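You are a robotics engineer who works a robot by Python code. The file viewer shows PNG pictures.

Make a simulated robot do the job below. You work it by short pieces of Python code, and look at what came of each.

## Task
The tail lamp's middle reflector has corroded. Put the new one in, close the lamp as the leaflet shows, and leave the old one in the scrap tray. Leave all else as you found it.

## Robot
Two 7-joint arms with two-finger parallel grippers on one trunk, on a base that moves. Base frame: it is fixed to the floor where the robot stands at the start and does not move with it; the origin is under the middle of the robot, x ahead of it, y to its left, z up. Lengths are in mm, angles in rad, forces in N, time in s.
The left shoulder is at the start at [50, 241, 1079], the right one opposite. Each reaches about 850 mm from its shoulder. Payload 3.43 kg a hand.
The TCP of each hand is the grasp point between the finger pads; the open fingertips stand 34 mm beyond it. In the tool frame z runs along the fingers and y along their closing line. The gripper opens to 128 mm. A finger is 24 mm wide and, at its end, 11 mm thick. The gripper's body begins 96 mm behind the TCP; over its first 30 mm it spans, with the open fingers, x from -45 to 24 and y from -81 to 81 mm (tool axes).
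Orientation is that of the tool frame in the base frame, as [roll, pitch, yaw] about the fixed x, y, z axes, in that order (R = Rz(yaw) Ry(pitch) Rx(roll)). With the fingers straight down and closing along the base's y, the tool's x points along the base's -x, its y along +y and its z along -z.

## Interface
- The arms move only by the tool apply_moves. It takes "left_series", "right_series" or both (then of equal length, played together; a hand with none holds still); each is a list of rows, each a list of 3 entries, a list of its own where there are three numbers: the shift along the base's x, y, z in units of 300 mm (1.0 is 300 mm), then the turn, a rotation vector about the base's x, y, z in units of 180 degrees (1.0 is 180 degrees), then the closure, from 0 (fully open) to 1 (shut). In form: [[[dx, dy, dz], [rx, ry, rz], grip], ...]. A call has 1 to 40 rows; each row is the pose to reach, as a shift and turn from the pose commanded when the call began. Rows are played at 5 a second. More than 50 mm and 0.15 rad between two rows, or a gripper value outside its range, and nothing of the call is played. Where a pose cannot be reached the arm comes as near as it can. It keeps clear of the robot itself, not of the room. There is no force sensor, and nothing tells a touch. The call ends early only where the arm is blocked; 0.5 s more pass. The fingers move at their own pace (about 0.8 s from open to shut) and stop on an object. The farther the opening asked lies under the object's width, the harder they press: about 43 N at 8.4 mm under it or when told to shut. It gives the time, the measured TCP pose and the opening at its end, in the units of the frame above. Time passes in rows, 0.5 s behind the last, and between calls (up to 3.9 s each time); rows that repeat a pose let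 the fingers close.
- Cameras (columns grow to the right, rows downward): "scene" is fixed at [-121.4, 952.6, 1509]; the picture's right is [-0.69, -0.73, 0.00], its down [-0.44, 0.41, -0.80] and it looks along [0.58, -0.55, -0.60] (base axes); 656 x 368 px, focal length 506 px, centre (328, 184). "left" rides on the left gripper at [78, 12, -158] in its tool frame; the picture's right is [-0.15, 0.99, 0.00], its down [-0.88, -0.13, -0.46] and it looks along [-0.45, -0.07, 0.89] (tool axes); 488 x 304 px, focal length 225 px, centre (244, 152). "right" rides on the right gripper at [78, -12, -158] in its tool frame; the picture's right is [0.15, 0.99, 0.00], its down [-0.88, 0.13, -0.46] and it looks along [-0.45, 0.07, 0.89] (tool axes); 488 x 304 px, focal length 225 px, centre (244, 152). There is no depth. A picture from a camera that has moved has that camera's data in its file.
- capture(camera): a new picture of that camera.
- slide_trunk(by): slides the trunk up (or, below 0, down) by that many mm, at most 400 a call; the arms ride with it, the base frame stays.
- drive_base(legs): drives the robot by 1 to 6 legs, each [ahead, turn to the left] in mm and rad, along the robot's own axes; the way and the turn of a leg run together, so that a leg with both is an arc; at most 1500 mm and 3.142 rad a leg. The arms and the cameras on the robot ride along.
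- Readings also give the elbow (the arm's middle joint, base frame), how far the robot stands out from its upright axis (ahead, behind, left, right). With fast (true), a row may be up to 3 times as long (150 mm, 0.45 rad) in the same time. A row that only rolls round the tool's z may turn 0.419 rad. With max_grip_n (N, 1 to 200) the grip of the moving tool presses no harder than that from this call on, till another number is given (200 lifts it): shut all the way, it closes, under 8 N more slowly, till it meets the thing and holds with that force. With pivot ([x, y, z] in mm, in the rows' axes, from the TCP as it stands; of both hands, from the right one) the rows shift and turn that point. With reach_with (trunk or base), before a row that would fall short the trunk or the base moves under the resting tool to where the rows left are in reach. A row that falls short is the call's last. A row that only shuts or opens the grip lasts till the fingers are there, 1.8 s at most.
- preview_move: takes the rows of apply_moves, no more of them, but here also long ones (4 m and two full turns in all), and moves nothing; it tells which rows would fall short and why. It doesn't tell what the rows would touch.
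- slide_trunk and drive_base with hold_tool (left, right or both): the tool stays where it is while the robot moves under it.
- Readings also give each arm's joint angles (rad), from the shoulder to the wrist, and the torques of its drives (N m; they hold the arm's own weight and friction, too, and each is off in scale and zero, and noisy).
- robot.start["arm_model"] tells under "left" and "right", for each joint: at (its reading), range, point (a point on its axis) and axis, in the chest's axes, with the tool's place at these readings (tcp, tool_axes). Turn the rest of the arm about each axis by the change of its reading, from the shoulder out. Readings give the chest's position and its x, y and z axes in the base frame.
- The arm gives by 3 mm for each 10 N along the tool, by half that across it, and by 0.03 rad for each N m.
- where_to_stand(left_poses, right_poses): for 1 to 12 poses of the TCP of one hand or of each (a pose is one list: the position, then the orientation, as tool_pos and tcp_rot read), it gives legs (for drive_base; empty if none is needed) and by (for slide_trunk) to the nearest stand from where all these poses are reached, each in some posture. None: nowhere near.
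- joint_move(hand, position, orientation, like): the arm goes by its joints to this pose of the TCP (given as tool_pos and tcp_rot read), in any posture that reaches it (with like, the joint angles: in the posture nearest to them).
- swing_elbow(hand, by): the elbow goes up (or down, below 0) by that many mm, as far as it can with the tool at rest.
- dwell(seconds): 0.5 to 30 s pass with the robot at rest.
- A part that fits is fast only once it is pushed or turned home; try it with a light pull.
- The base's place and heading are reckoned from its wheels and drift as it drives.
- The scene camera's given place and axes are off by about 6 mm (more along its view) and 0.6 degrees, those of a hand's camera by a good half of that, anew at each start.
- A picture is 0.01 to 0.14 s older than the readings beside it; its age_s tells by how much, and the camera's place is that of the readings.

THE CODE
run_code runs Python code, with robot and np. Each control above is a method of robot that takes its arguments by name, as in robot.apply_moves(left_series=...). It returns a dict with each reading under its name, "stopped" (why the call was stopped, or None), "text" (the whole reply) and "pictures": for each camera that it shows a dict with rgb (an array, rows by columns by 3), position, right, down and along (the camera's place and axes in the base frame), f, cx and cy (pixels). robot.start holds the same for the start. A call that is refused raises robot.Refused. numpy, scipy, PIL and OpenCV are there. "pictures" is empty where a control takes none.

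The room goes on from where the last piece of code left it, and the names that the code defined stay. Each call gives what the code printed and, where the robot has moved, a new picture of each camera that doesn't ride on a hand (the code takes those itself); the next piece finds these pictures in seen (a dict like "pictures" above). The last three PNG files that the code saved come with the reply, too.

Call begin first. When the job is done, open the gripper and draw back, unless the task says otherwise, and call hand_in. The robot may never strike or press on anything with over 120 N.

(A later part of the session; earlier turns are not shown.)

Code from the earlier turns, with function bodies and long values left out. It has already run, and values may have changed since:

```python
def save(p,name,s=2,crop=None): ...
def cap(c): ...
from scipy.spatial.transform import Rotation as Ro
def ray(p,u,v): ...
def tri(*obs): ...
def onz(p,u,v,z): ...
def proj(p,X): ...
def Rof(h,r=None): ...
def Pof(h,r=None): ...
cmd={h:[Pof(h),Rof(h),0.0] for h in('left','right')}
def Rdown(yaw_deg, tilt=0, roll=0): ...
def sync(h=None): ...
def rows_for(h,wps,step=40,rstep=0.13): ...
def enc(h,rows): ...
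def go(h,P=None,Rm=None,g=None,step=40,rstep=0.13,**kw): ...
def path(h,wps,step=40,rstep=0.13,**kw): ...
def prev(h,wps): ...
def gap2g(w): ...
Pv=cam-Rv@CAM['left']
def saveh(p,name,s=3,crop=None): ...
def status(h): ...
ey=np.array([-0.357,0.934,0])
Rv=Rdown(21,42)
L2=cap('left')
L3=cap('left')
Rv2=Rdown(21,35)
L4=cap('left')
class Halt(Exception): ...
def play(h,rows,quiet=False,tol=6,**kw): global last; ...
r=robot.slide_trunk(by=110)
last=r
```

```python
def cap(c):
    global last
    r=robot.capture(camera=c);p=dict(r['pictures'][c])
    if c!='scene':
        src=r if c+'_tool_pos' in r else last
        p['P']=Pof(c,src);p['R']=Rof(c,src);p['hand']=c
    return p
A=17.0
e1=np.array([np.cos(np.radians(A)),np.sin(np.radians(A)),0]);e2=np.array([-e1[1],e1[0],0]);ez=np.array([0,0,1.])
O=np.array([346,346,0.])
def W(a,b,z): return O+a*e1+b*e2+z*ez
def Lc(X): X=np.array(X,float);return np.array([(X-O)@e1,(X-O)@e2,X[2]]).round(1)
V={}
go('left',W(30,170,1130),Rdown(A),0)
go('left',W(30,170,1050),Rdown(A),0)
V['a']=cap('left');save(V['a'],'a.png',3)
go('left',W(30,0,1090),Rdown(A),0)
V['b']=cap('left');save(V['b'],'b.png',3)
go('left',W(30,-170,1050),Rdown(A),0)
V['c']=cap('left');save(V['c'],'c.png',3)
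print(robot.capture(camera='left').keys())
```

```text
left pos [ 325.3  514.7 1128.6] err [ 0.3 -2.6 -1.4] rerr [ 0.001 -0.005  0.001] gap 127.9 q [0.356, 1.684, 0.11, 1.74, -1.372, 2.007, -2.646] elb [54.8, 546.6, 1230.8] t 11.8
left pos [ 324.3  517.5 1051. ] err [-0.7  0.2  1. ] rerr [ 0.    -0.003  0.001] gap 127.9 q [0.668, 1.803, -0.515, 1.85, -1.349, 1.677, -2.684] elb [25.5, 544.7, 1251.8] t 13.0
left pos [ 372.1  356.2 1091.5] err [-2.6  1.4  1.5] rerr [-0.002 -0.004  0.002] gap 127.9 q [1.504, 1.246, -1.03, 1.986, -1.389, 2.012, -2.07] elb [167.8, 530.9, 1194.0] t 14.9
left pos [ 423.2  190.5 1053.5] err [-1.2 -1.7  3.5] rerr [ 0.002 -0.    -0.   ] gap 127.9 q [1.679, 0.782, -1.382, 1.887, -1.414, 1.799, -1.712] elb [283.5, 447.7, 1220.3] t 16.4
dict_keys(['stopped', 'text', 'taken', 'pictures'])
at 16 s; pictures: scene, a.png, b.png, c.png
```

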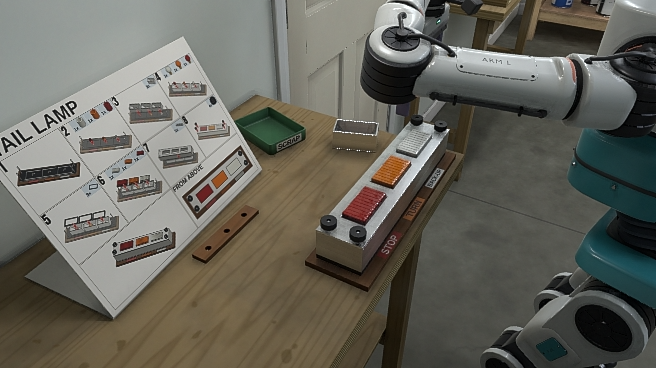

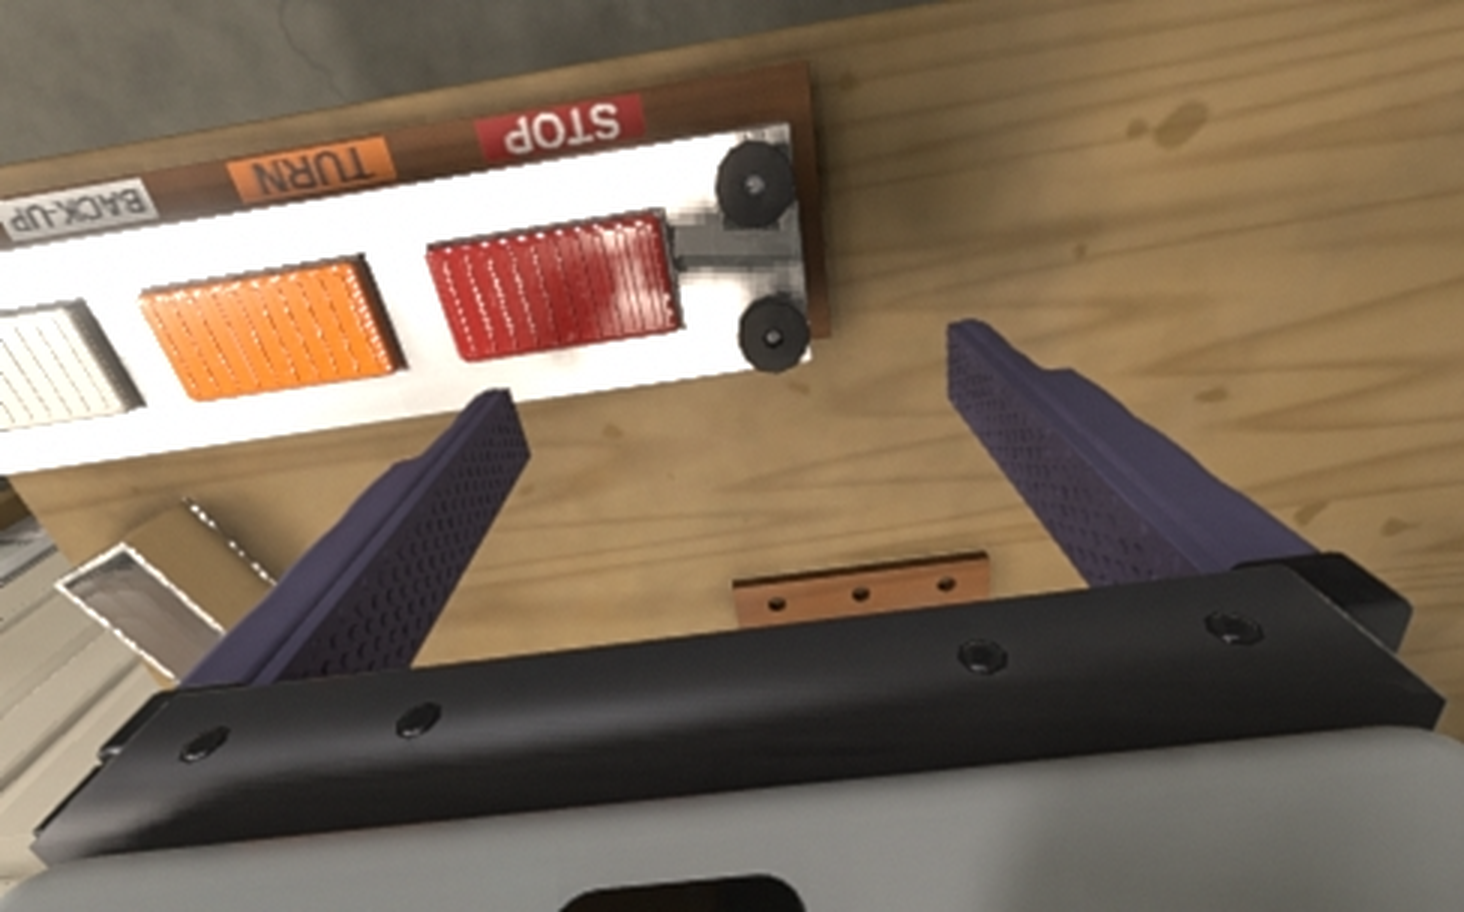

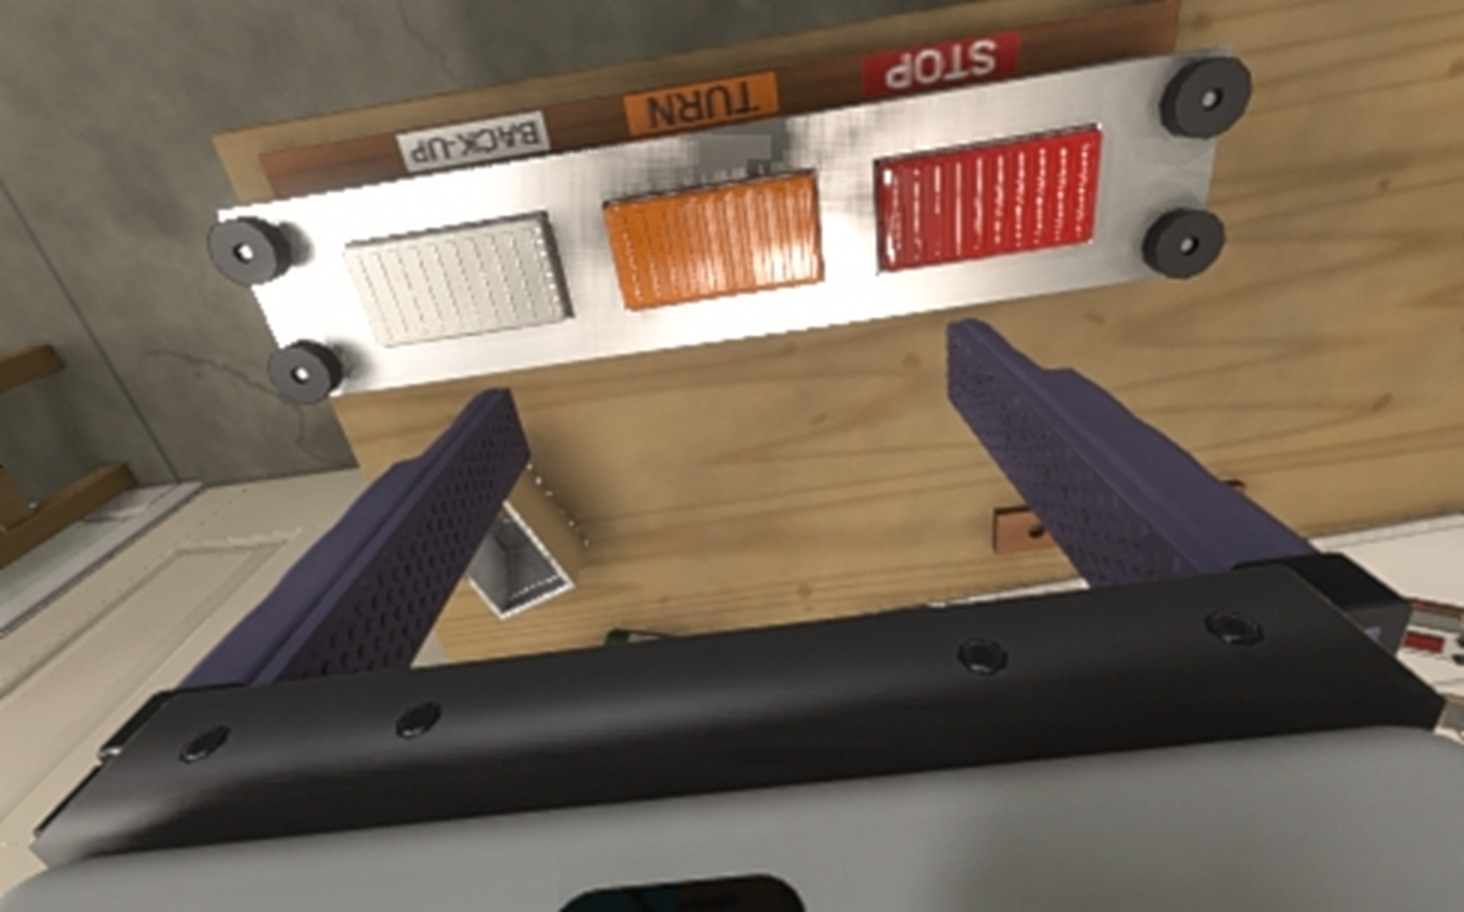

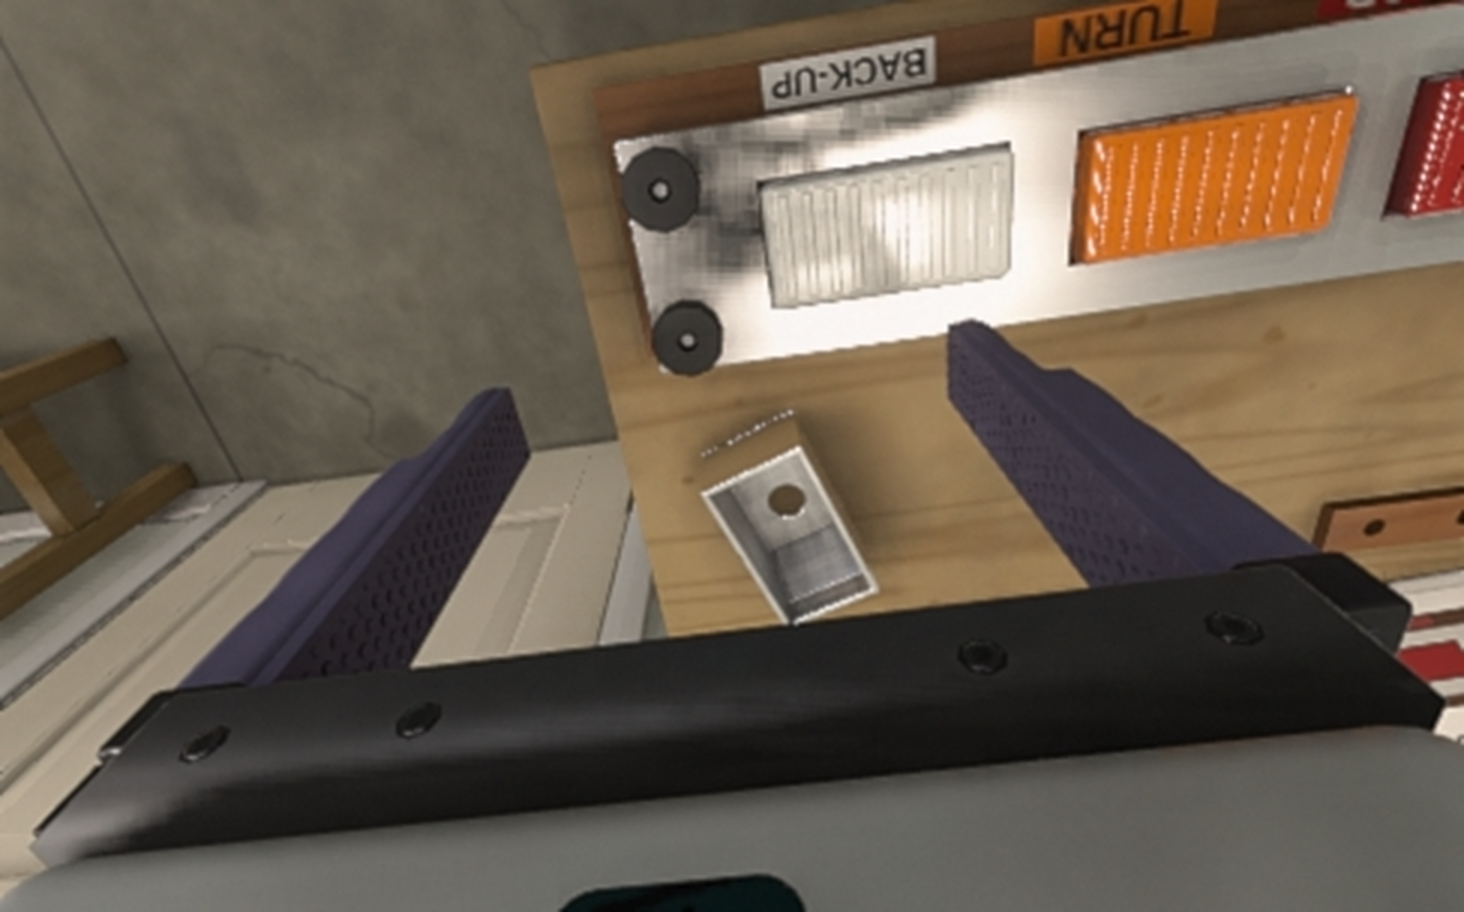

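```python
prev('right',[(np.array([330,-250,1150]),None,0)])
go('right',np.array([330,-250,1150]),None,0)
for i in range(3):
    last=robot.dwell(seconds=0.5);status('left')
print(last['text'])
```

```text
every row is in reach
STOPPED None
clock: 18.6
left_tool_pos: [422.9, 190.7, 1053.2]
left_tcp_rot: [-3.14, 0.001, -2.845]
left_finger_gap: 127.9
left_joint angles: [1.679, 0.785, -1.379, 1.89, -1.412, 1.798, -1.714]
left_joint torques: [9.01, -1.14, 3.3, -0.99, -0.05, 0.05, 0.01]
left_elbow: [281.3, 447.5, 1216.4]
right_tool_pos: [331.0, -255.3, 1147.0]
right_tcp_rot: [3.138, 0.0, -3.141]
right_finger_gap: 127.8
right_joint angles: [2.189, 1.063, -1.585, 2.084, -1.031, 1.864, -2.04]
right_joint torques: [5.68, -3.06, 6.6, -4.22, 0.15, 0.24, -0.02]
right_elbow: [187.9, -502.1, 1286.3]
right joints allow a turn about the tool's z of: [5.236, -1.047]
trunk travel left (down, up): [-360.0, 41.0]
robot x, y, heading: [-1.1, 2.8, -0.0]
stands out: [471.0, 280.0, 511.0, 563.0]
chest position: [0.6, 0.7, 1188.3]
chest axes: [[1.0, 0.0, -0.0001], [0.0, 1.0, -0.0002], [0.0001, 0.0002, 1.0]]
right pos [ 331.  -255.3 1147. ] err [ 1.  -5.3 -3. ] rerr [0.005 0.001 0.   ] gap 127.8 q [2.189, 1.063, -1.585, 2.084, -1.031, 1.864, -2.04] elb [187.9, -502.1, 1286.3] t 18.6
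Traceback (most recent call last):
  File "code10", line 3, in <module>
    go('right',np.array([330,-250,1150]),None,0)
    ~~^^^^^^^^^^^^^^^^^^^^^^^^^^^^^^^^^^^^^^^^^^
  File "code3", line 49, in go
    return play(h,rows_for(h,[(P,Rm,g)],step,rstep),**kw)
  File "code8", line 13, in play
    print('STOPPED',r['stopped']);print(r['text']);status(h);sync(h);raise Halt()
                                                                     ^^^^^^^^^^^^
Halt
at 19 s; pictures: scene
```

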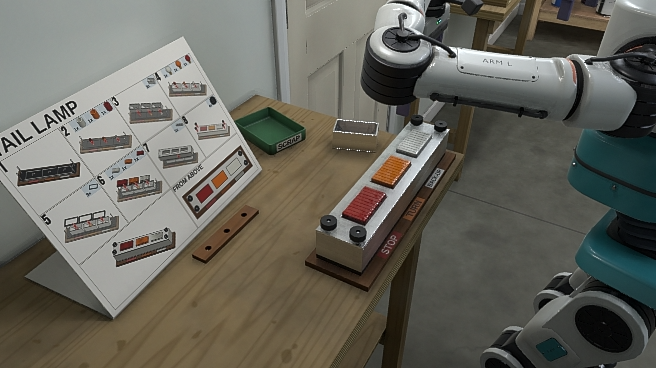

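```python
for i in range(3):
    last=robot.dwell(seconds=0.5);status('left');status('right')
sync('right')
play('left',[(cmd['left'][0],cmd['left'][1],0)]*3)
play('left',[(cmd['left'][0],cmd['left'][1],0)]*3)
r=robot.swing_elbow(hand='left',by=100);last=r;status('left')
```

```text
left pos [ 422.9  190.5 1053.3] err [-1.5 -1.7  3.3] rerr [-0.001 -0.003 -0.   ] gap 127.9 q [1.679, 0.784, -1.379, 1.89, -1.412, 1.799, -1.714] elb [281.3, 447.5, 1216.4] t 19.1
right pos [ 330.5 -254.8 1146.9] err [-0.5  0.5 -0.1] rerr [-0.003 -0.002 -0.001] gap 127.8 q [2.19, 1.058, -1.585, 2.082, -1.031, 1.866, -2.037] elb [187.3, -501.6, 1286.5] t 19.1
left pos [ 422.9  190.4 1053.3] err [-1.5 -1.8  3.3] rerr [-0.001 -0.003 -0.   ] gap 127.9 q [1.679, 0.784, -1.379, 1.89, -1.412, 1.799, -1.714] elb [283.0, 448.2, 1212.3] t 19.6
right pos [ 330.5 -254.8 1147.1] err [-0.5  0.5  0.1] rerr [-0.003 -0.002 -0.001] gap 127.8 q [2.19, 1.058, -1.585, 2.082, -1.031, 1.866, -2.037] elb [188.8, -503.1, 1284.1] t 19.6
left pos [ 422.9  190.5 1053.3] err [-1.5 -1.7  3.3] rerr [-0.001 -0.003 -0.   ] gap 127.9 q [1.679, 0.784, -1.379, 1.89, -1.412, 1.799, -1.714] elb [279.0, 443.7, 1218.3] t 20.1
right pos [ 330.5 -254.8 1147. ] err [-0.5  0.5  0. ] rerr [-0.003 -0.002 -0.001] gap 127.8 q [2.19, 1.058, -1.585, 2.082, -1.031, 1.866, -2.037] elb [188.8, -503.1, 1284.1] t 20.1
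left pos [ 422.9  190.5 1053.3] err [-1.5 -1.7  3.3] rerr [-0.001 -0.003 -0.   ] gap 127.9 q [1.679, 0.784, -1.379, 1.89, -1.412, 1.798, -1.714] elb [279.0, 443.7, 1218.3] t 20.7
left pos [ 422.9  190.5 1053.3] err [-1.5 -1.7  3.3] rerr [-0.001 -0.003 -0.   ] gap 127.9 q [1.679, 0.784, -1.379, 1.89, -1.412, 1.799, -1.714] elb [279.0, 443.7, 1218.3] t 21.4
left pos [ 422.7  190.2 1053.3] err [-1.7 -2.   3.3] rerr [ 0.    -0.003 -0.   ] gap 127.9 q [2.161, 0.745, -1.981, 1.89, -1.168, 1.454, -1.812] elb [255.6, 437.0, 1316.0] t 22.7
at 23 s; pictures: scene
```

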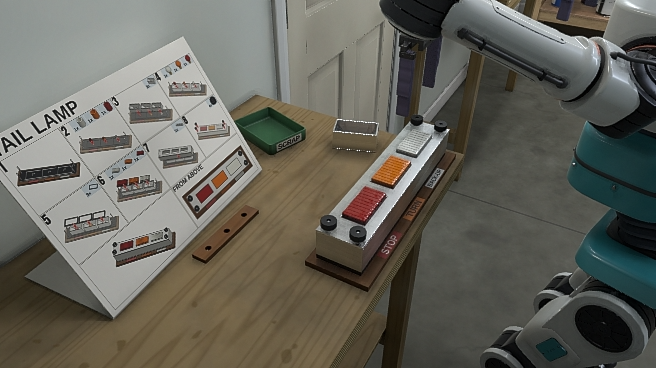

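```python
def play(h,rows,quiet=False,tol=9,**kw):
    global last
    for i in range(0,len(rows),40):
        ch=rows[i:i+40]
        r=robot.apply_moves(**{h+'_series':enc(h,ch)},**kw);last=r
        cmd[h]=[ch[-1][0],ch[-1][1],ch[-1][2]]
        pe=np.linalg.norm(Pof(h)-cmd[h][0]);re_=Ro.from_matrix(Rof(h)@cmd[h][1].T).magnitude()
        if r['stopped'] or pe>tol or re_>0.06 or 'short' in r['text']:
            print('STOPPED',r['stopped']);print(r['text']);status(h);sync(h);raise Halt()
    if not quiet: status(h)
    return True
def goto(h,P,Rm=None,g=None,step=35,rstep=0.12,fix=2,tolp=0.5,verbose=False,**kw):
    sync(h)
    if Rm is None: Rm=cmd[h][1]
    P=np.array(P,float)
    rows=rows_for(h,[(P,Rm,g)],step,rstep)
    rows.append(rows[-1])
    play(h,rows,quiet=not verbose,**kw)
    for i in range(fix):
        if np.linalg.norm(Pof(h)-P)<tolp and Ro.from_matrix(Rof(h)@Rm.T).magnitude()<0.004: break
        sync(h);play(h,[(P,Rm,cmd[h][2])]*2,quiet=not verbose,**kw)
    if not verbose: status(h)
goto('left',W(0,-150,1050),Rdown(A+90),0,verbose=True)
V['d']=cap('left');save(V['d'],'a.png',3)
goto('left',W(0,-150,1050),Rdown(A+180),0,verbose=True)
V['e']=cap('left');save(V['e'],'b.png',3)
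goto('left',W(-20,0,1070),Rdown(A+180),0,verbose=True)
V['f']=cap('left');save(V['f'],'c.png',3)
```

```text
left pos [ 390.8  205.2 1048. ] err [ 0.9  2.6 -2. ] rerr [-0.002 -0.005  0.002] gap 127.9 q [2.34, 0.789, -2.171, 2.037, -1.108, 1.347, -0.237] elb [223.1, 448.9, 1341.8] t 25.9
left pos [ 390.1  202.3 1050.3] err [ 0.2 -0.3  0.3] rerr [0.005 0.002 0.   ] gap 127.9 q [2.339, 0.771, -2.164, 2.028, -1.098, 1.354, -0.234] elb [227.2, 443.7, 1343.3] t 26.6
left pos [ 389.1  204.3 1051.1] err [-0.8  1.7  1.1] rerr [-0.009  0.002  0.   ] gap 127.9 q [2.339, 0.789, -2.164, 2.035, -1.096, 1.351, -0.241] elb [224.3, 450.5, 1341.3] t 27.2
left pos [ 390.6  201.4 1048.2] err [ 0.7 -1.2 -1.8] rerr [-0.001  0.001  0.002] gap 127.9 q [2.363, 0.756, -2.203, 2.03, -1.08, 1.319, 1.328] elb [225.8, 442.4, 1349.2] t 30.3
left pos [ 390.7  202.  1050.1] err [ 0.8 -0.6  0.1] rerr [ 0.003  0.004 -0.002] gap 127.9 q [2.367, 0.761, -2.201, 2.028, -1.079, 1.328, 1.321] elb [221.1, 443.9, 1347.6] t 30.7
left pos [ 389.7  202.1 1050. ] err [-0.2 -0.5  0. ] rerr [ 0.003  0.004 -0.002] gap 127.9 q [2.368, 0.761, -2.201, 2.033, -1.079, 1.328, 1.325] elb [221.1, 443.9, 1347.6] t 31.2
left pos [ 327.5  339.3 1070.2] err [ 0.6 -0.9  0.2] rerr [-0.006 -0.004 -0.004] gap 127.9 q [2.484, 1.361, -2.138, 2.189, -1.237, 1.733, 1.098] elb [107.8, 538.6, 1247.3] t 32.8
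left pos [ 326.4  341.8 1068.2] err [-0.5  1.6 -1.8] rerr [0.003 0.004 0.007] gap 127.9 q [2.482, 1.354, -2.14, 2.187, -1.236, 1.738, 1.11] elb [107.0, 541.6, 1249.6] t 33.2
left pos [ 326.5  340.  1070.1] err [-0.4 -0.2  0.1] rerr [-0.006 -0.004 -0.002] gap 127.9 q [2.484, 1.356, -2.135, 2.189, -1.232, 1.735, 1.103] elb [107.0, 541.6, 1249.6] t 33.8
at 34 s; pictures: scene, a.png, b.png, c.png
```

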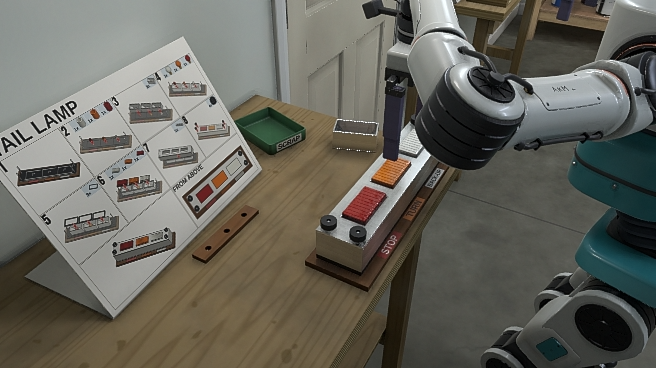

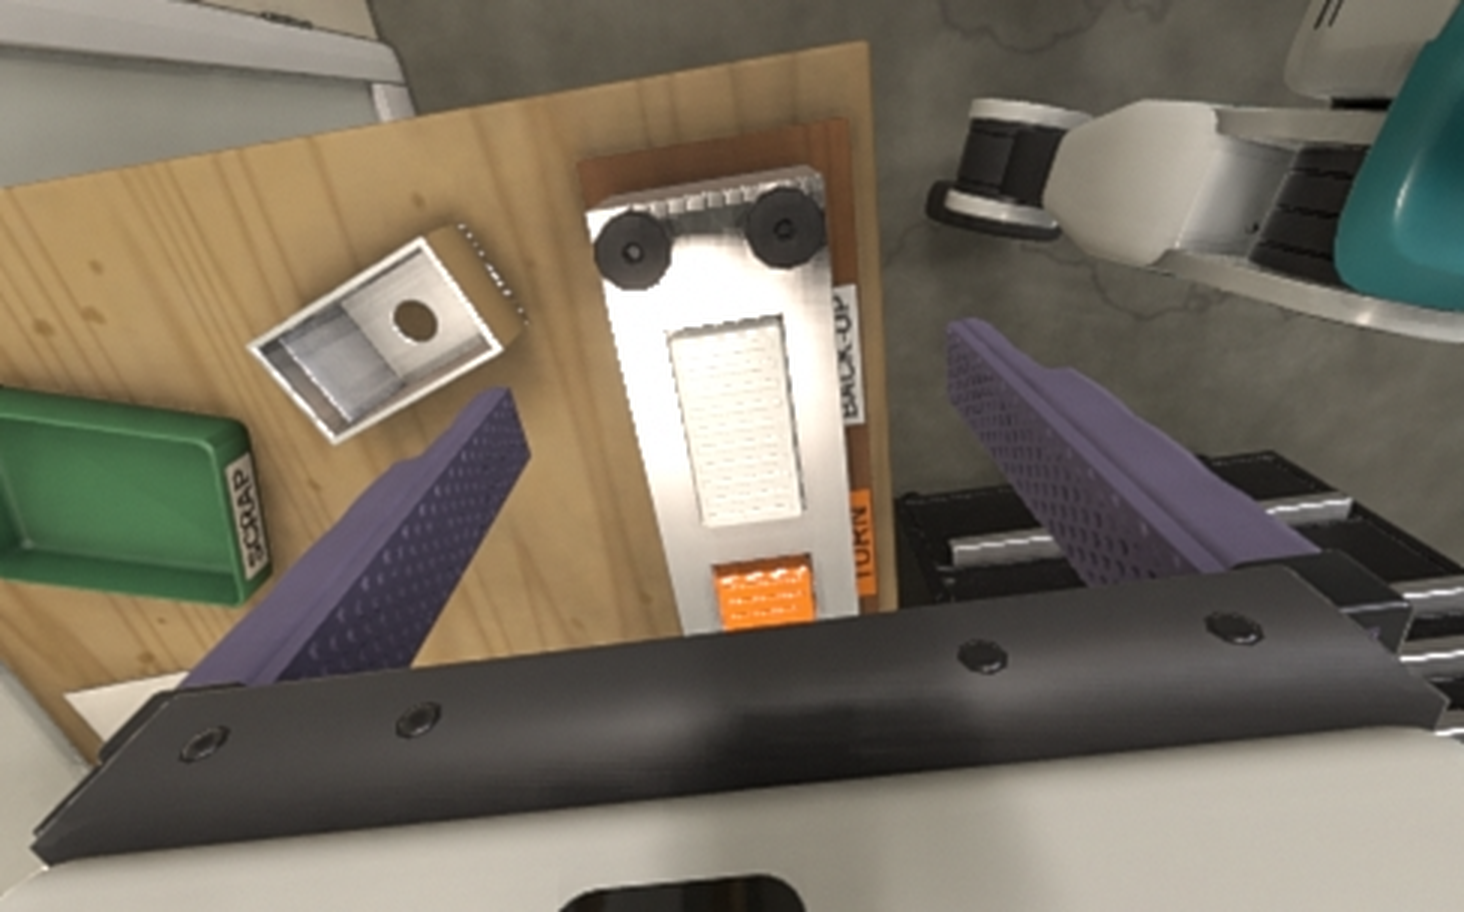

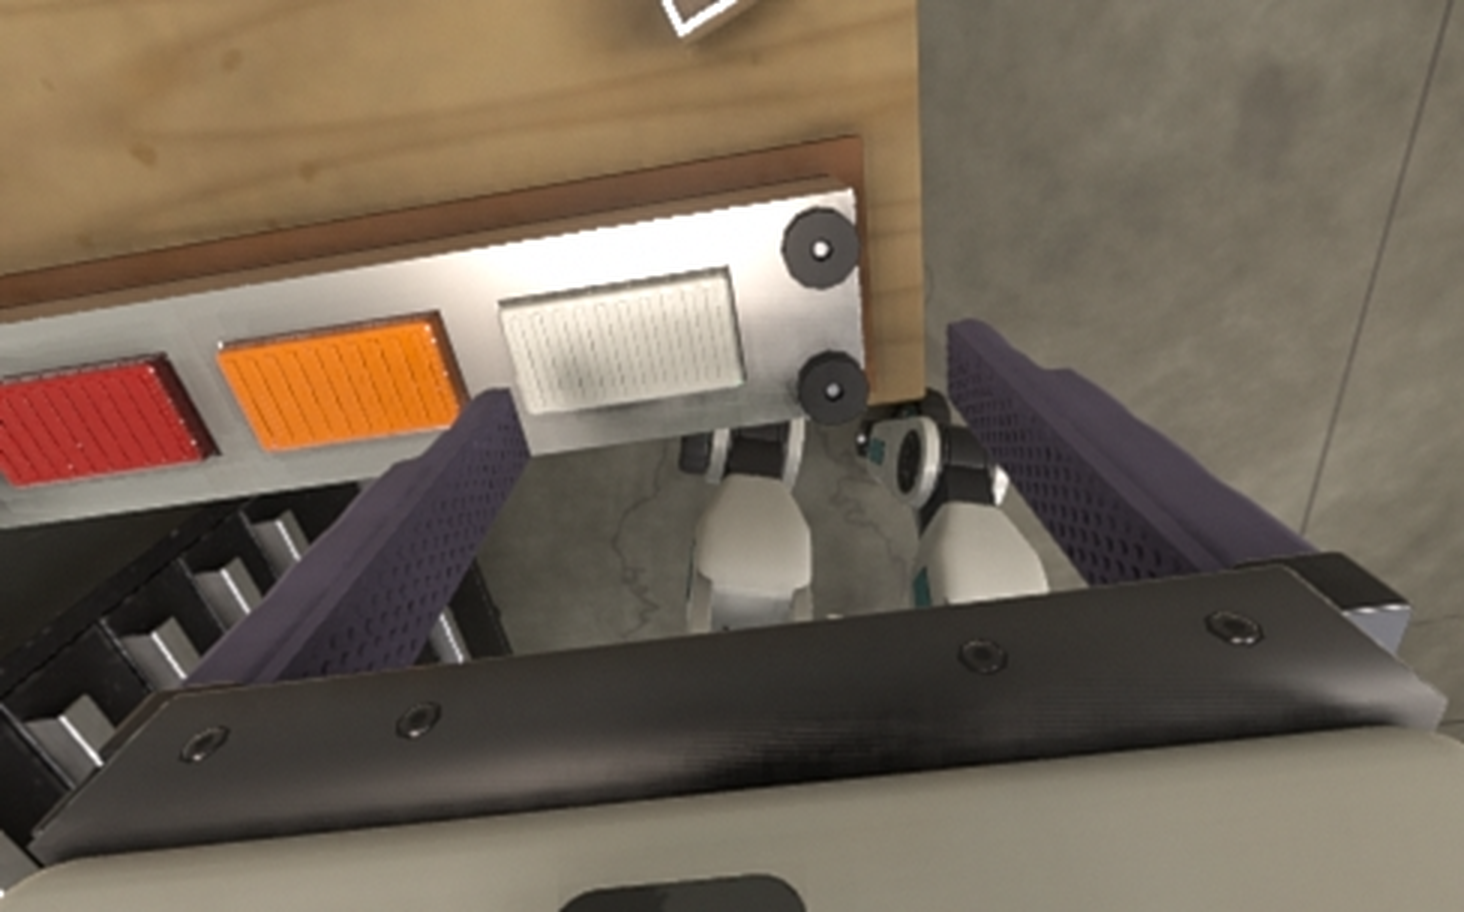

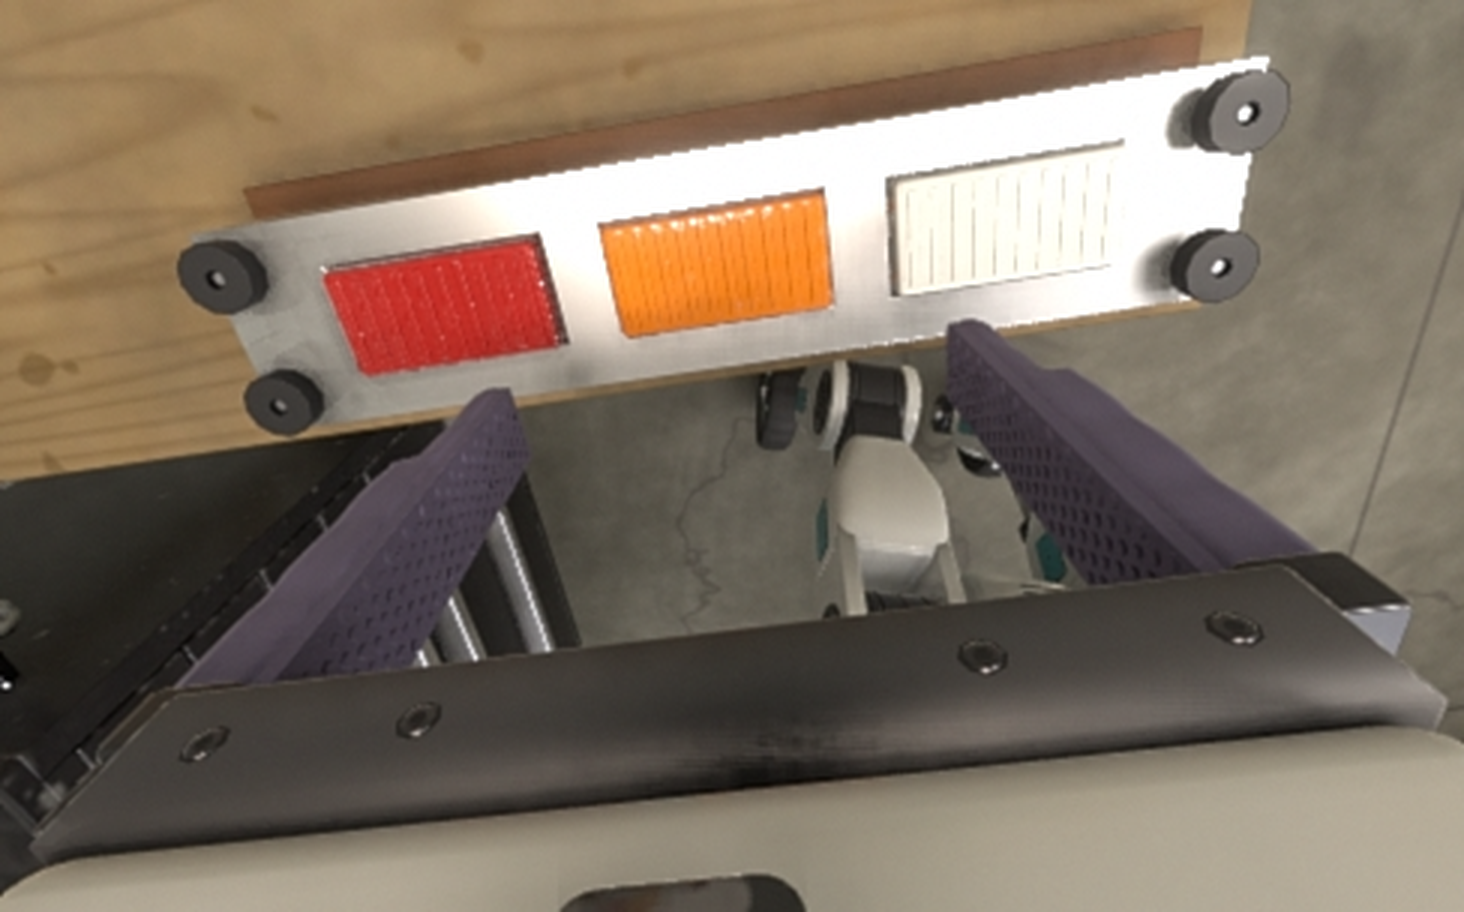

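```python
goto('left',W(0,170,1030),Rdown(A+180),0,fix=0)
V['g']=cap('left');save(V['g'],'a.png',3)
goto('left',W(0,200,1030),Rdown(A+90),0,fix=0)
V['h']=cap('left');save(V['h'],'b.png',3)
goto('left',W(30,170,1030),Rdown(A+45,25),0,fix=0)
V['i']=cap('left');save(V['i'],'c.png',3)
for kx,p in V.items(): print(kx,(p['R'].T@(p['position']-p['P'])).round(1),(p['R'].T@p['along']).round(4),(p['R'].T@p['right']).round(4))
```

```text
left pos [ 294.4  509.  1031.6] err [-1.9  0.4  1.6] rerr [ 0.001 -0.003 -0.002] gap 127.9 q [2.309, 1.784, -1.927, 1.967, -1.564, 1.965, 0.506] elb [20.6, 548.8, 1151.9] t 35.6
left pos [ 290.   536.5 1030.2] err [ 2.5 -0.8  0.2] rerr [ 0.005 -0.004 -0.002] gap 127.9 q [2.128, 1.806, -1.775, 1.906, -1.585, 1.927, -1.168] elb [5.8, 544.4, 1160.9] t 38.8
left pos [ 325.3  517.4 1030.5] err [0.3 0.1 0.5] rerr [ 0.     0.006 -0.002] gap 127.9 q [2.016, 1.768, -1.756, 2.239, -1.929, 1.803, -1.679] elb [12.5, 548.5, 1168.6] t 40.8
a [  78.1   12.6 -157.6] [-0.4499 -0.068   0.8905] [-0.1464  0.9893  0.0016]
b [  76.5   11.  -156.5] [-0.4509 -0.0663  0.89  ] [-0.1478  0.989  -0.0013]
c [  75.4   12.6 -158. ] [-0.4517 -0.0653  0.8898] [-1.437e-01  9.896e-01 -4.000e-04]
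d [  77.1   11.8 -157.3] [-0.4496 -0.0687  0.8906] [-0.147   0.9892  0.0022]
e [  77.7   10.2 -157.2] [-0.4494 -0.0649  0.891 ] [-0.1466  0.9892 -0.0018]
f [  79.4    9.9 -157.9] [-0.451  -0.0672  0.89  ] [-0.1446  0.9894  0.0015]
g [  79.1   10.8 -157.4] [-0.4502 -0.0667  0.8905] [-1.479e-01  9.890e-01 -6.000e-04]
h [  75.2   11.5 -156.7] [-0.4486 -0.0671  0.8912] [-0.1461  0.9893  0.001 ]
i [  76.4   11.6 -156.7] [-0.4512 -0.0668  0.8899] [-0.144   0.9895  0.0013]
at 41 s; pictures: scene, a.png, b.png, c.png
```

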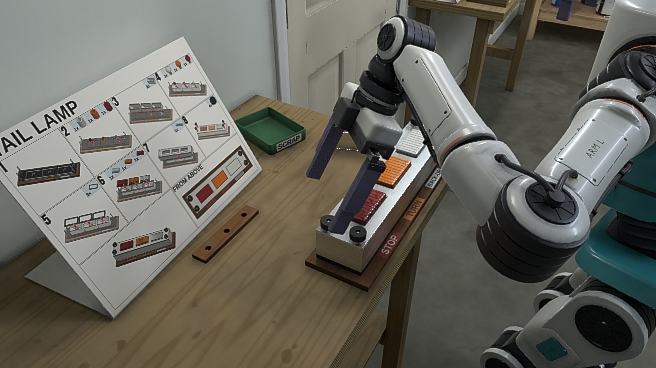

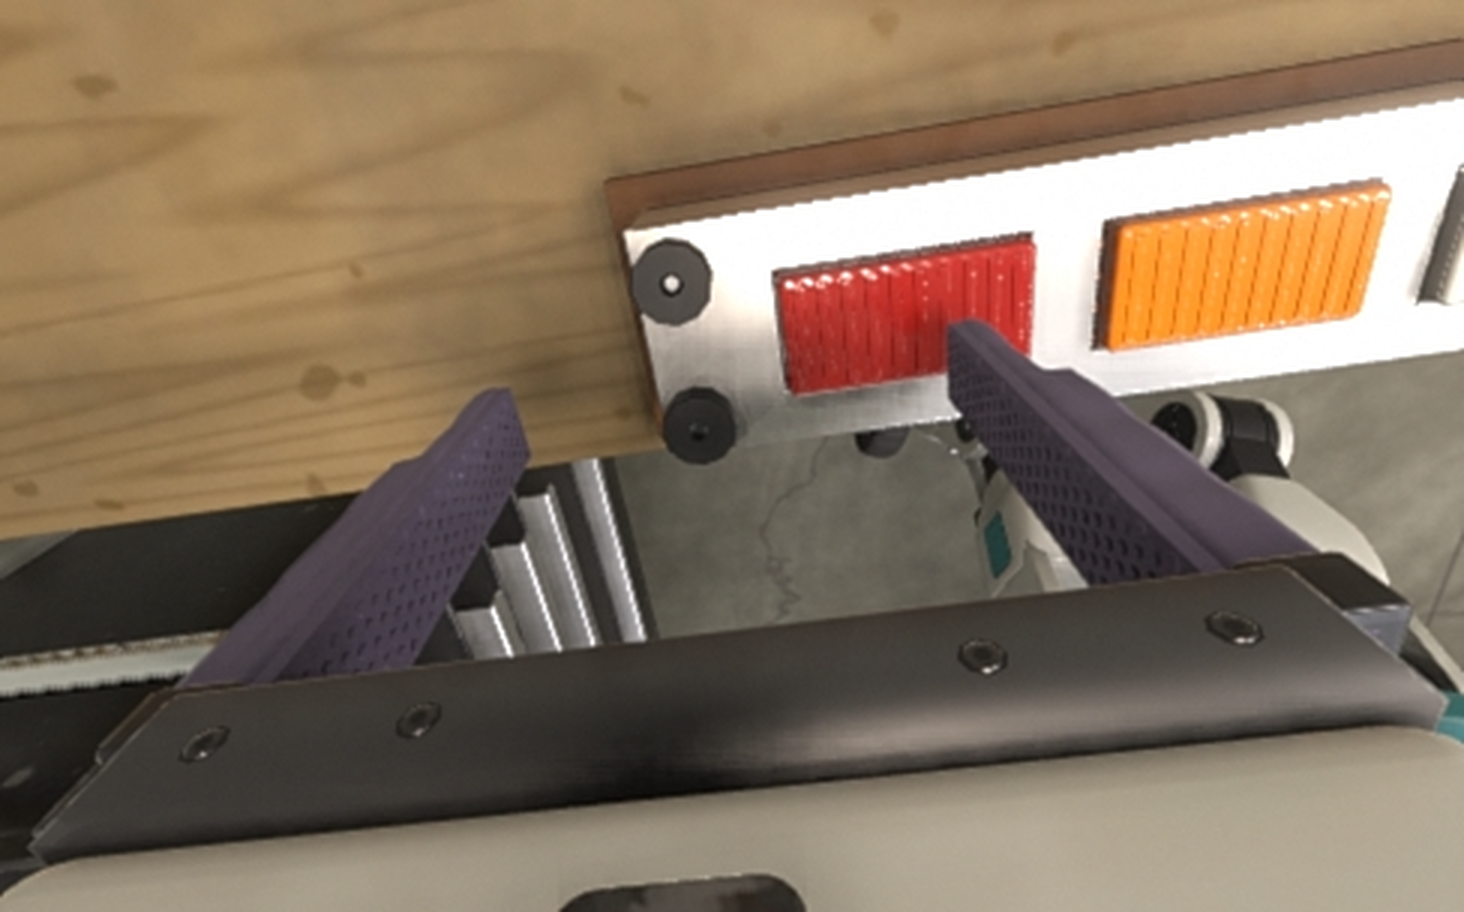

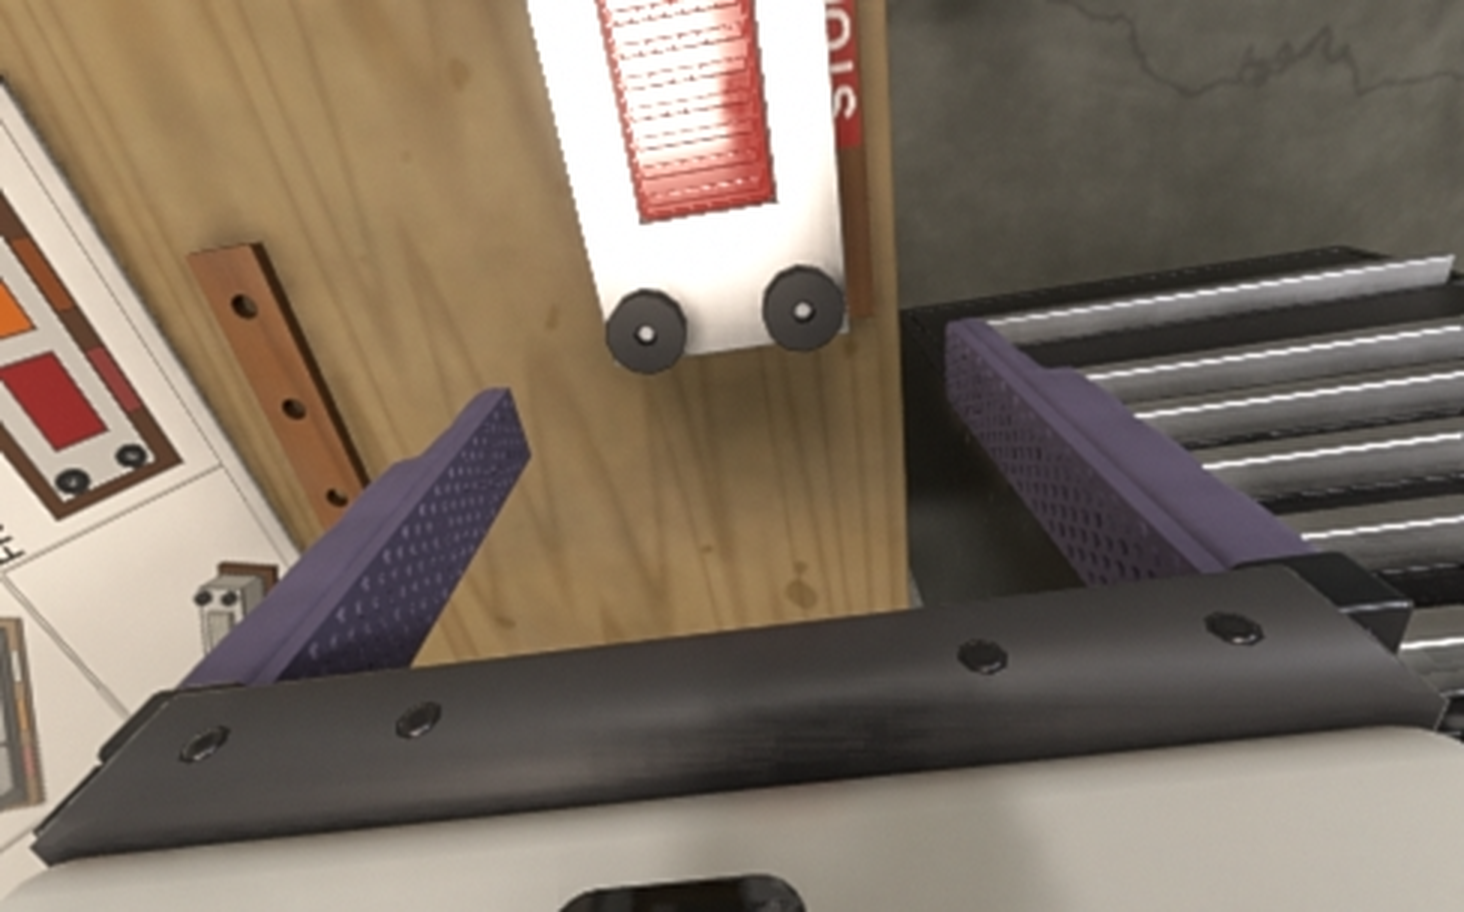

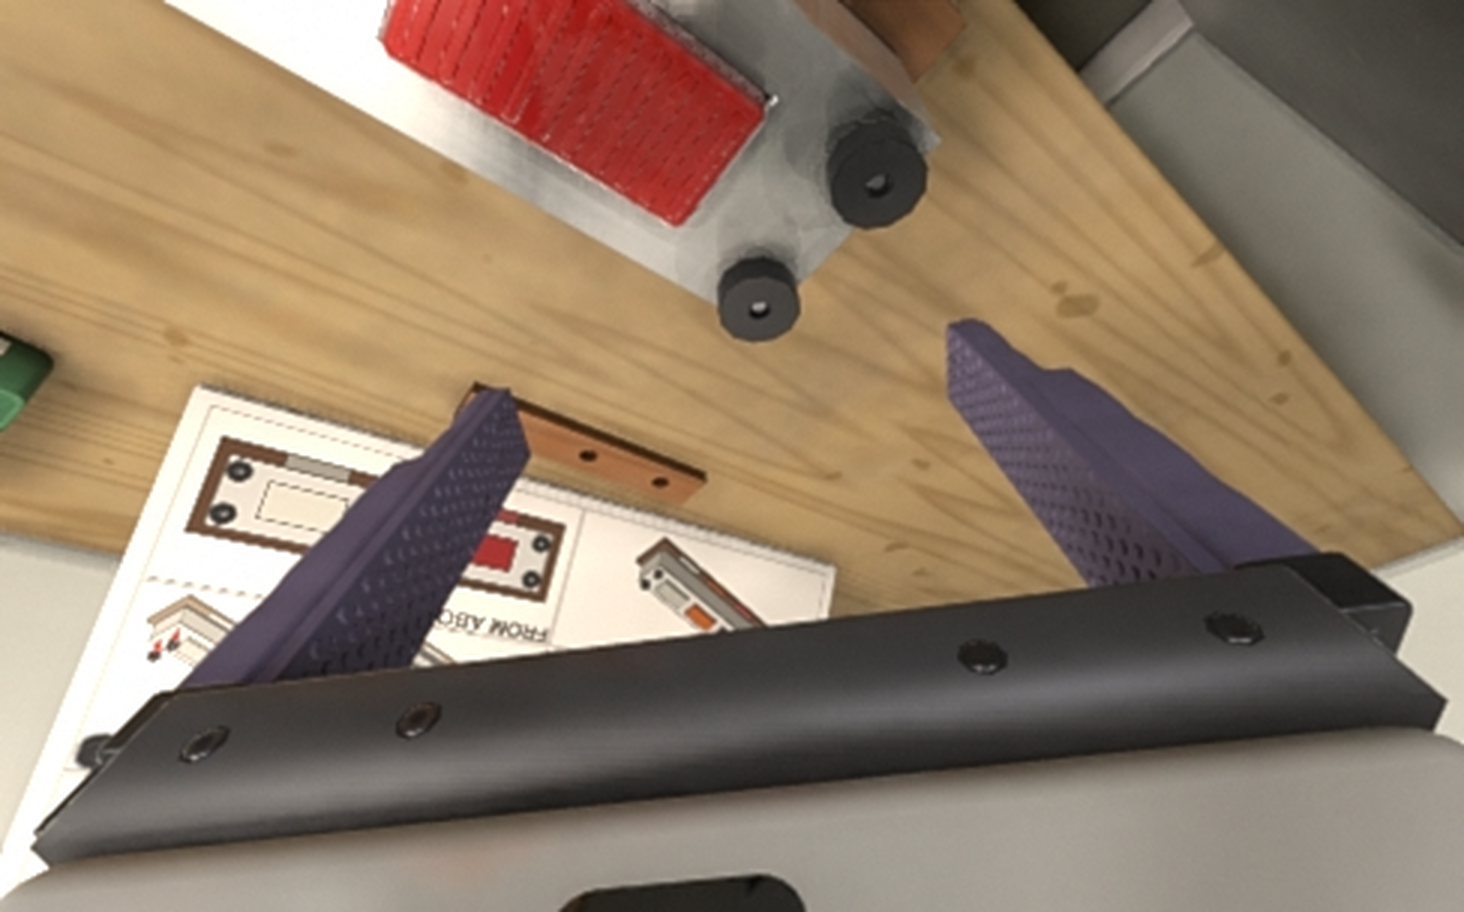

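```python
from scipy.optimize import least_squares
import cv2
OBS={'a':dict(NL=(755,185),FL=(773,337),h1=(777,604),h2=(861,594),h3=(947,583),bNL=(808,61),k1=(1181,124),k2=(1079,251),k3=(611,430),k4=(1211,394)),
'b':dict(NL=(1209,99),FL=(1187,244),NR=(243,252),FR=(301,373),tc=(213,135),bNR=(259,154),k2=(1384,185),k3=(1094,317),k4=(1381,401)),
'c':dict(NR=(660,190),FR=(688,341),tc=(530,70),bNR=(593,90),h1=(1375,526),r1=(701,493),r2=(801,446),r3=(879,591)),
'd':dict(FR=(632,252),NR=(785,229),tc=(867,41),bNR=(849,118),bFR=(578,161),r1=(423,236),r2=(505,349),r3=(334,443),r4=(247,347)),
'e':dict(FR=(821,248),NR=(833,390),bFR=(860,135),tc=(924,398),r2=(682,38)),
'f':dict(FL=(216,278),NL=(280,406),FR=(1246,113),NR=(1219,266),bFR=(1201,27),bFL=(243,190),k1=(37,369),k2=(49,268),k3=(263,113)),
'g':dict(FL=(671,284),NL=(699,431),bFL=(605,180),k1=(320,382),k2=(355,270),k3=(635,96),k4=(94,85)),
'h':dict(FL=(646,333),NL=(802,311),h1=(243,305),h2=(293,408),h3=(336,497),k1=(802,592),k2=(707,549),k3=(552,318)),
'i':dict(NL=(877,181),FL=(758,307),h2=(588,455),h3=(660,482),k1=(1077,301),k2=(921,464))}
ax=np.array([[-0.146,0.9893,0.0005],[0,0,0],[-0.4503,-0.0668,0.8904]]);ax[0]/=np.linalg.norm(ax[0]);ax[2]-=ax[0]*(ax[0]@ax[2]);ax[2]/=np.linalg.norm(ax[2]);ax[1]=np.cross(ax[2],ax[0])
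RC0=ax.T; TC0=np.array([77.5,11.5,-157.5])
def campose(p,mode):
    if mode=='pic': return np.array(p['position']),Ro.from_matrix(np.array([p['right'],p['down'],p['along']]).T).as_matrix()
    if mode=='tool': return p['P']+p['R']@TC0,p['R']@RC0
    a,b=campose(p,'pic'),campose(p,'tool')
    return (a[0]+b[0])/2,Ro.from_matrix([a[1],b[1]]).mean().as_matrix()
def BA(mode,free=False,k1=False):
    names=sorted({n for o in OBS.values() for n in o});vs=list(OBS)
    X0=[tri(*[(V[v],o[n][0]/3,o[n][1]/3) for v,o in OBS.items() if n in o])[0] if sum(n in o for o in OBS.values())>1 else None for n in names]
    names=[n for n,x in zip(names,X0) if x is not None];X0=[x for x in X0 if x is not None]
    def f(x):
        dt,dr=x[:3],Ro.from_rotvec(x[3:6]).as_matrix();res=[]
        X=x[8:8+3*len(names)].reshape(-1,3);D=x[8+3*len(names):].reshape(-1,6)
        for j,v in enumerate(vs):
            c,Rc=campose(V[v],mode)
            c=c+Rc@dt;Rc=Rc@dr
            if free: c=c+D[j,:3];Rc=Ro.from_rotvec(D[j,3:]).as_matrix()@Rc
            for n,uv in OBS[v].items():
                if n not in names: continue
                q=Rc.T@(X[names.index(n)]-c);xy=q[:2]/q[2]
                if k1: xy=xy*(1+x[6]*(xy@xy))*(1+x[7])
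                res+=list((225.4*xy+[244,152]-np.array(uv)/3)/0.4)
        res+=list(dt/3)+list(x[3:6]/0.006)+[x[6]/0.1,x[7]/0.05]
        res+=list((D/np.array([.5,.5,.5,.002,.002,.002])).ravel())
        return np.array(res)
    x0=np.r_[np.zeros(8),np.ravel(X0),np.zeros(6*len(vs))]
    s=least_squares(f,x0,x_scale='jac',loss='soft_l1')
    r=f(s.x)[:-(8+6*len(vs))]*0.4
    print(mode,free,'rms px',np.sqrt(np.mean(r**2)).round(3),'dt',s.x[:3].round(2),'dr',s.x[3:6].round(4),'k',s.x[6:8].round(4))
    return s.x,dict(zip(names,s.x[8:8+3*len(names)].reshape(-1,3)))
for m in ('pic','tool','avg'):
    x,pts=BA(m);x,pts=BA(m,k1=True)
x,pts=BA('avg',True,True)
for n,X in pts.items(): print(n,X.round(1),Lc(X))
```

```text
pic False rms px 7.39 dt [-0.58  2.84  3.61] dr [0.0048 0.0037 0.0042] k [0. 0.]
pic False rms px 7.416 dt [-0.59  4.09  1.85] dr [0.0091 0.0037 0.0046] k [0.005 0.004]
tool False rms px 7.431 dt [1.07 1.34 4.3 ] dr [ 0.0005 -0.0008  0.005 ] k [ 0. -0.]
tool False rms px 7.375 dt [1.11 0.4  5.99] dr [-0.0033 -0.0008  0.0045] k [-0.0057 -0.0044]
avg False rms px 7.418 dt [0.19 2.01 4.39] dr [0.003  0.0015 0.005 ] k [0. 0.]
avg False rms px 7.421 dt [0.19 2.08 4.15] dr [0.0033 0.0015 0.005 ] k [0.0002 0.0009]
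avg True rms px 7.321 dt [0.58 0.96 6.07] dr [-0.001   0.0002  0.0053] k [-0.0036 -0.0056]
FL [318.8 531.9 969.1] [ 28.4 185.7 969.1]
FR [426.7 176.6 967.6] [  27.7 -185.6  967.6]
NL [269.4 517.1 968.5] [-23.3 186.  968.5]
NR [376.8 161.6 968. ] [ -24.5 -185.3  968. ]
bFL [338.1 566.7 891.5] [ 57.  213.4 891.5]
bFR [462.2 157.3 888.8] [  56.  -214.4  888.8]
bNR [350.6 124.  888.9] [ -60.5 -213.6  888.9]
h1 [502.9 570.5 889.7] [215.6 168.8 889.7]
h2 [490.  619.2 887.3] [217.6 219.2 887.3]
h3 [475.9 667.6 886.9] [218.3 269.5 886.9]
k1 [225.5 701.9 875.7] [-11.2 375.6 875.7]
k2 [284.  676.3 880.6] [ 37.3 334.  880.6]
k3 [370.2 558.1 882.4] [ 85.2 195.8 882.4]
k4 [346.2 781.5 866.7] [127.5 416.5 866.7]
r1 [515.3 190.8 924.2] [ 116.6 -197.9  924.2]
r2 [483.4 233.5 924.2] [  98.5 -147.8  924.2]
r3 [562.9 291.8 921.6] [ 191.6 -115.3  921.6]
tc [347.1  94.5 875.8] [ -72.5 -240.8  875.8]
at 41 s; pictures: none, as the robot has not moved
```

```python
for o in OBS.values():
    for n in list(o):
        if n[0]=='k': del o[n]
for m in ('pic','tool','avg'):
    x,pts=BA(m);x,pts=BA(m,k1=True)
    print({n:Lc(pts[n]).tolist() for n in ('NL','FL','NR','FR')})
x,pts=BA('avg',True,True)
x,pts=BA('avg',True,False)
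for n,X in pts.items(): print(n,X.round(1),Lc(X))
print(x[-54:].reshape(-1,6).round(4))
```

```text
pic False rms px 0.478 dt [-0.13  3.18  4.11] dr [0.0066 0.0022 0.0041] k [-0. -0.]
pic False rms px 0.433 dt [-0.33  4.97 -1.68] dr [0.0137 0.0025 0.0053] k [0.008  0.0217]
{'NL': [-22.9, 186.8, 967.9], 'FL': [29.0, 186.4, 968.9], 'NR': [-24.1, -185.2, 967.0], 'FR': [28.4, -185.4, 967.3]}
tool False rms px 0.495 dt [1.03 1.76 4.25] dr [ 0.0012 -0.0008  0.0055] k [0. 0.]
tool False rms px 0.489 dt [1.17 1.02 2.24] dr [-0.001  -0.0014  0.0054] k [-0.0069  0.0125]
{'NL': [-23.8, 185.4, 968.4], 'FL': [27.9, 185.0, 969.1], 'NR': [-25.2, -185.5, 968.1], 'FR': [26.9, -185.9, 968.1]}
avg False rms px 0.371 dt [0.27 2.51 4.44] dr [0.0045 0.0011 0.0053] k [-0.  0.]
avg False rms px 0.358 dt [0.3  2.75 0.4 ] dr [0.0063 0.0007 0.0059] k [0.0002 0.0182]
{'NL': [-23.2, 186.1, 967.7], 'FL': [28.7, 185.7, 968.7], 'NR': [-24.7, -185.3, 967.0], 'FR': [27.7, -185.6, 967.2]}
avg True rms px 0.194 dt [0.68 1.31 4.75] dr [0.0013 0.0001 0.0044] k [-0.0036  0.0022]
avg True rms px 0.194 dt [0.66 1.69 4.83] dr [0.0026 0.0002 0.0044] k [-0.  0.]
FL [318.8 531.8 968.9] [ 28.3 185.6 968.9]
FR [426.8 176.6 967. ] [  27.7 -185.6  967. ]
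NL [269.4 516.9 968.4] [-23.3 185.9 968.4]
NR [376.8 161.6 967.2] [ -24.5 -185.4  967.2]
bFL [338.1 566.9 890.9] [ 57.1 213.5 890.9]
bFR [462.4 157.3 887.6] [  56.1 -214.5  887.6]
bNR [350.5 123.8 887.8] [ -60.6 -213.8  887.8]
h1 [503.3 570.8 887.5] [216.2 169.  887.5]
h2 [488.7 618.4 887.7] [216.1 218.8 887.7]
h3 [474.6 666.4 887.2] [216.6 268.8 887.2]
r1 [515.7 191.  922.9] [ 116.9 -197.8  922.9]
r2 [483.5 233.7 923. ] [  98.7 -147.6  923. ]
r3 [562.7 291.9 920.8] [ 191.4 -115.1  920.8]
tc [347.   94.2 874.4] [ -72.7 -241.   874.4]
[[-2.567e-01 -6.231e-01  3.740e-02 -1.800e-03  3.000e-04 -9.000e-04]
 [ 1.800e-02  3.747e-01  1.551e-01  1.300e-03  2.000e-04  2.000e-04]
 [ 1.347e-01  7.840e-02 -1.310e-01  3.000e-04  0.000e+00 -1.100e-03]
 [ 1.331e-01 -9.470e-02  2.970e-02  3.000e-04 -1.300e-03 -2.000e-04]
 [-2.586e-01 -8.420e-02  6.770e-02 -2.000e-04  3.000e-04  6.000e-04]
 [-5.190e-02 -1.060e-01  4.290e-02 -6.000e-04  2.000e-04  1.000e-04]
 [ 2.149e-01  6.200e-02 -2.089e-01  2.000e-04 -6.000e-04  0.000e+00]
 [ 4.760e-02  1.017e-01  4.610e-02  4.000e-04  1.000e-04  6.000e-04]
 [-1.180e-02  1.360e-01 -5.140e-02  0.000e+00  6.000e-04  4.000e-04]]
at 41 s; pictures: none, as the robot has not moved
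```

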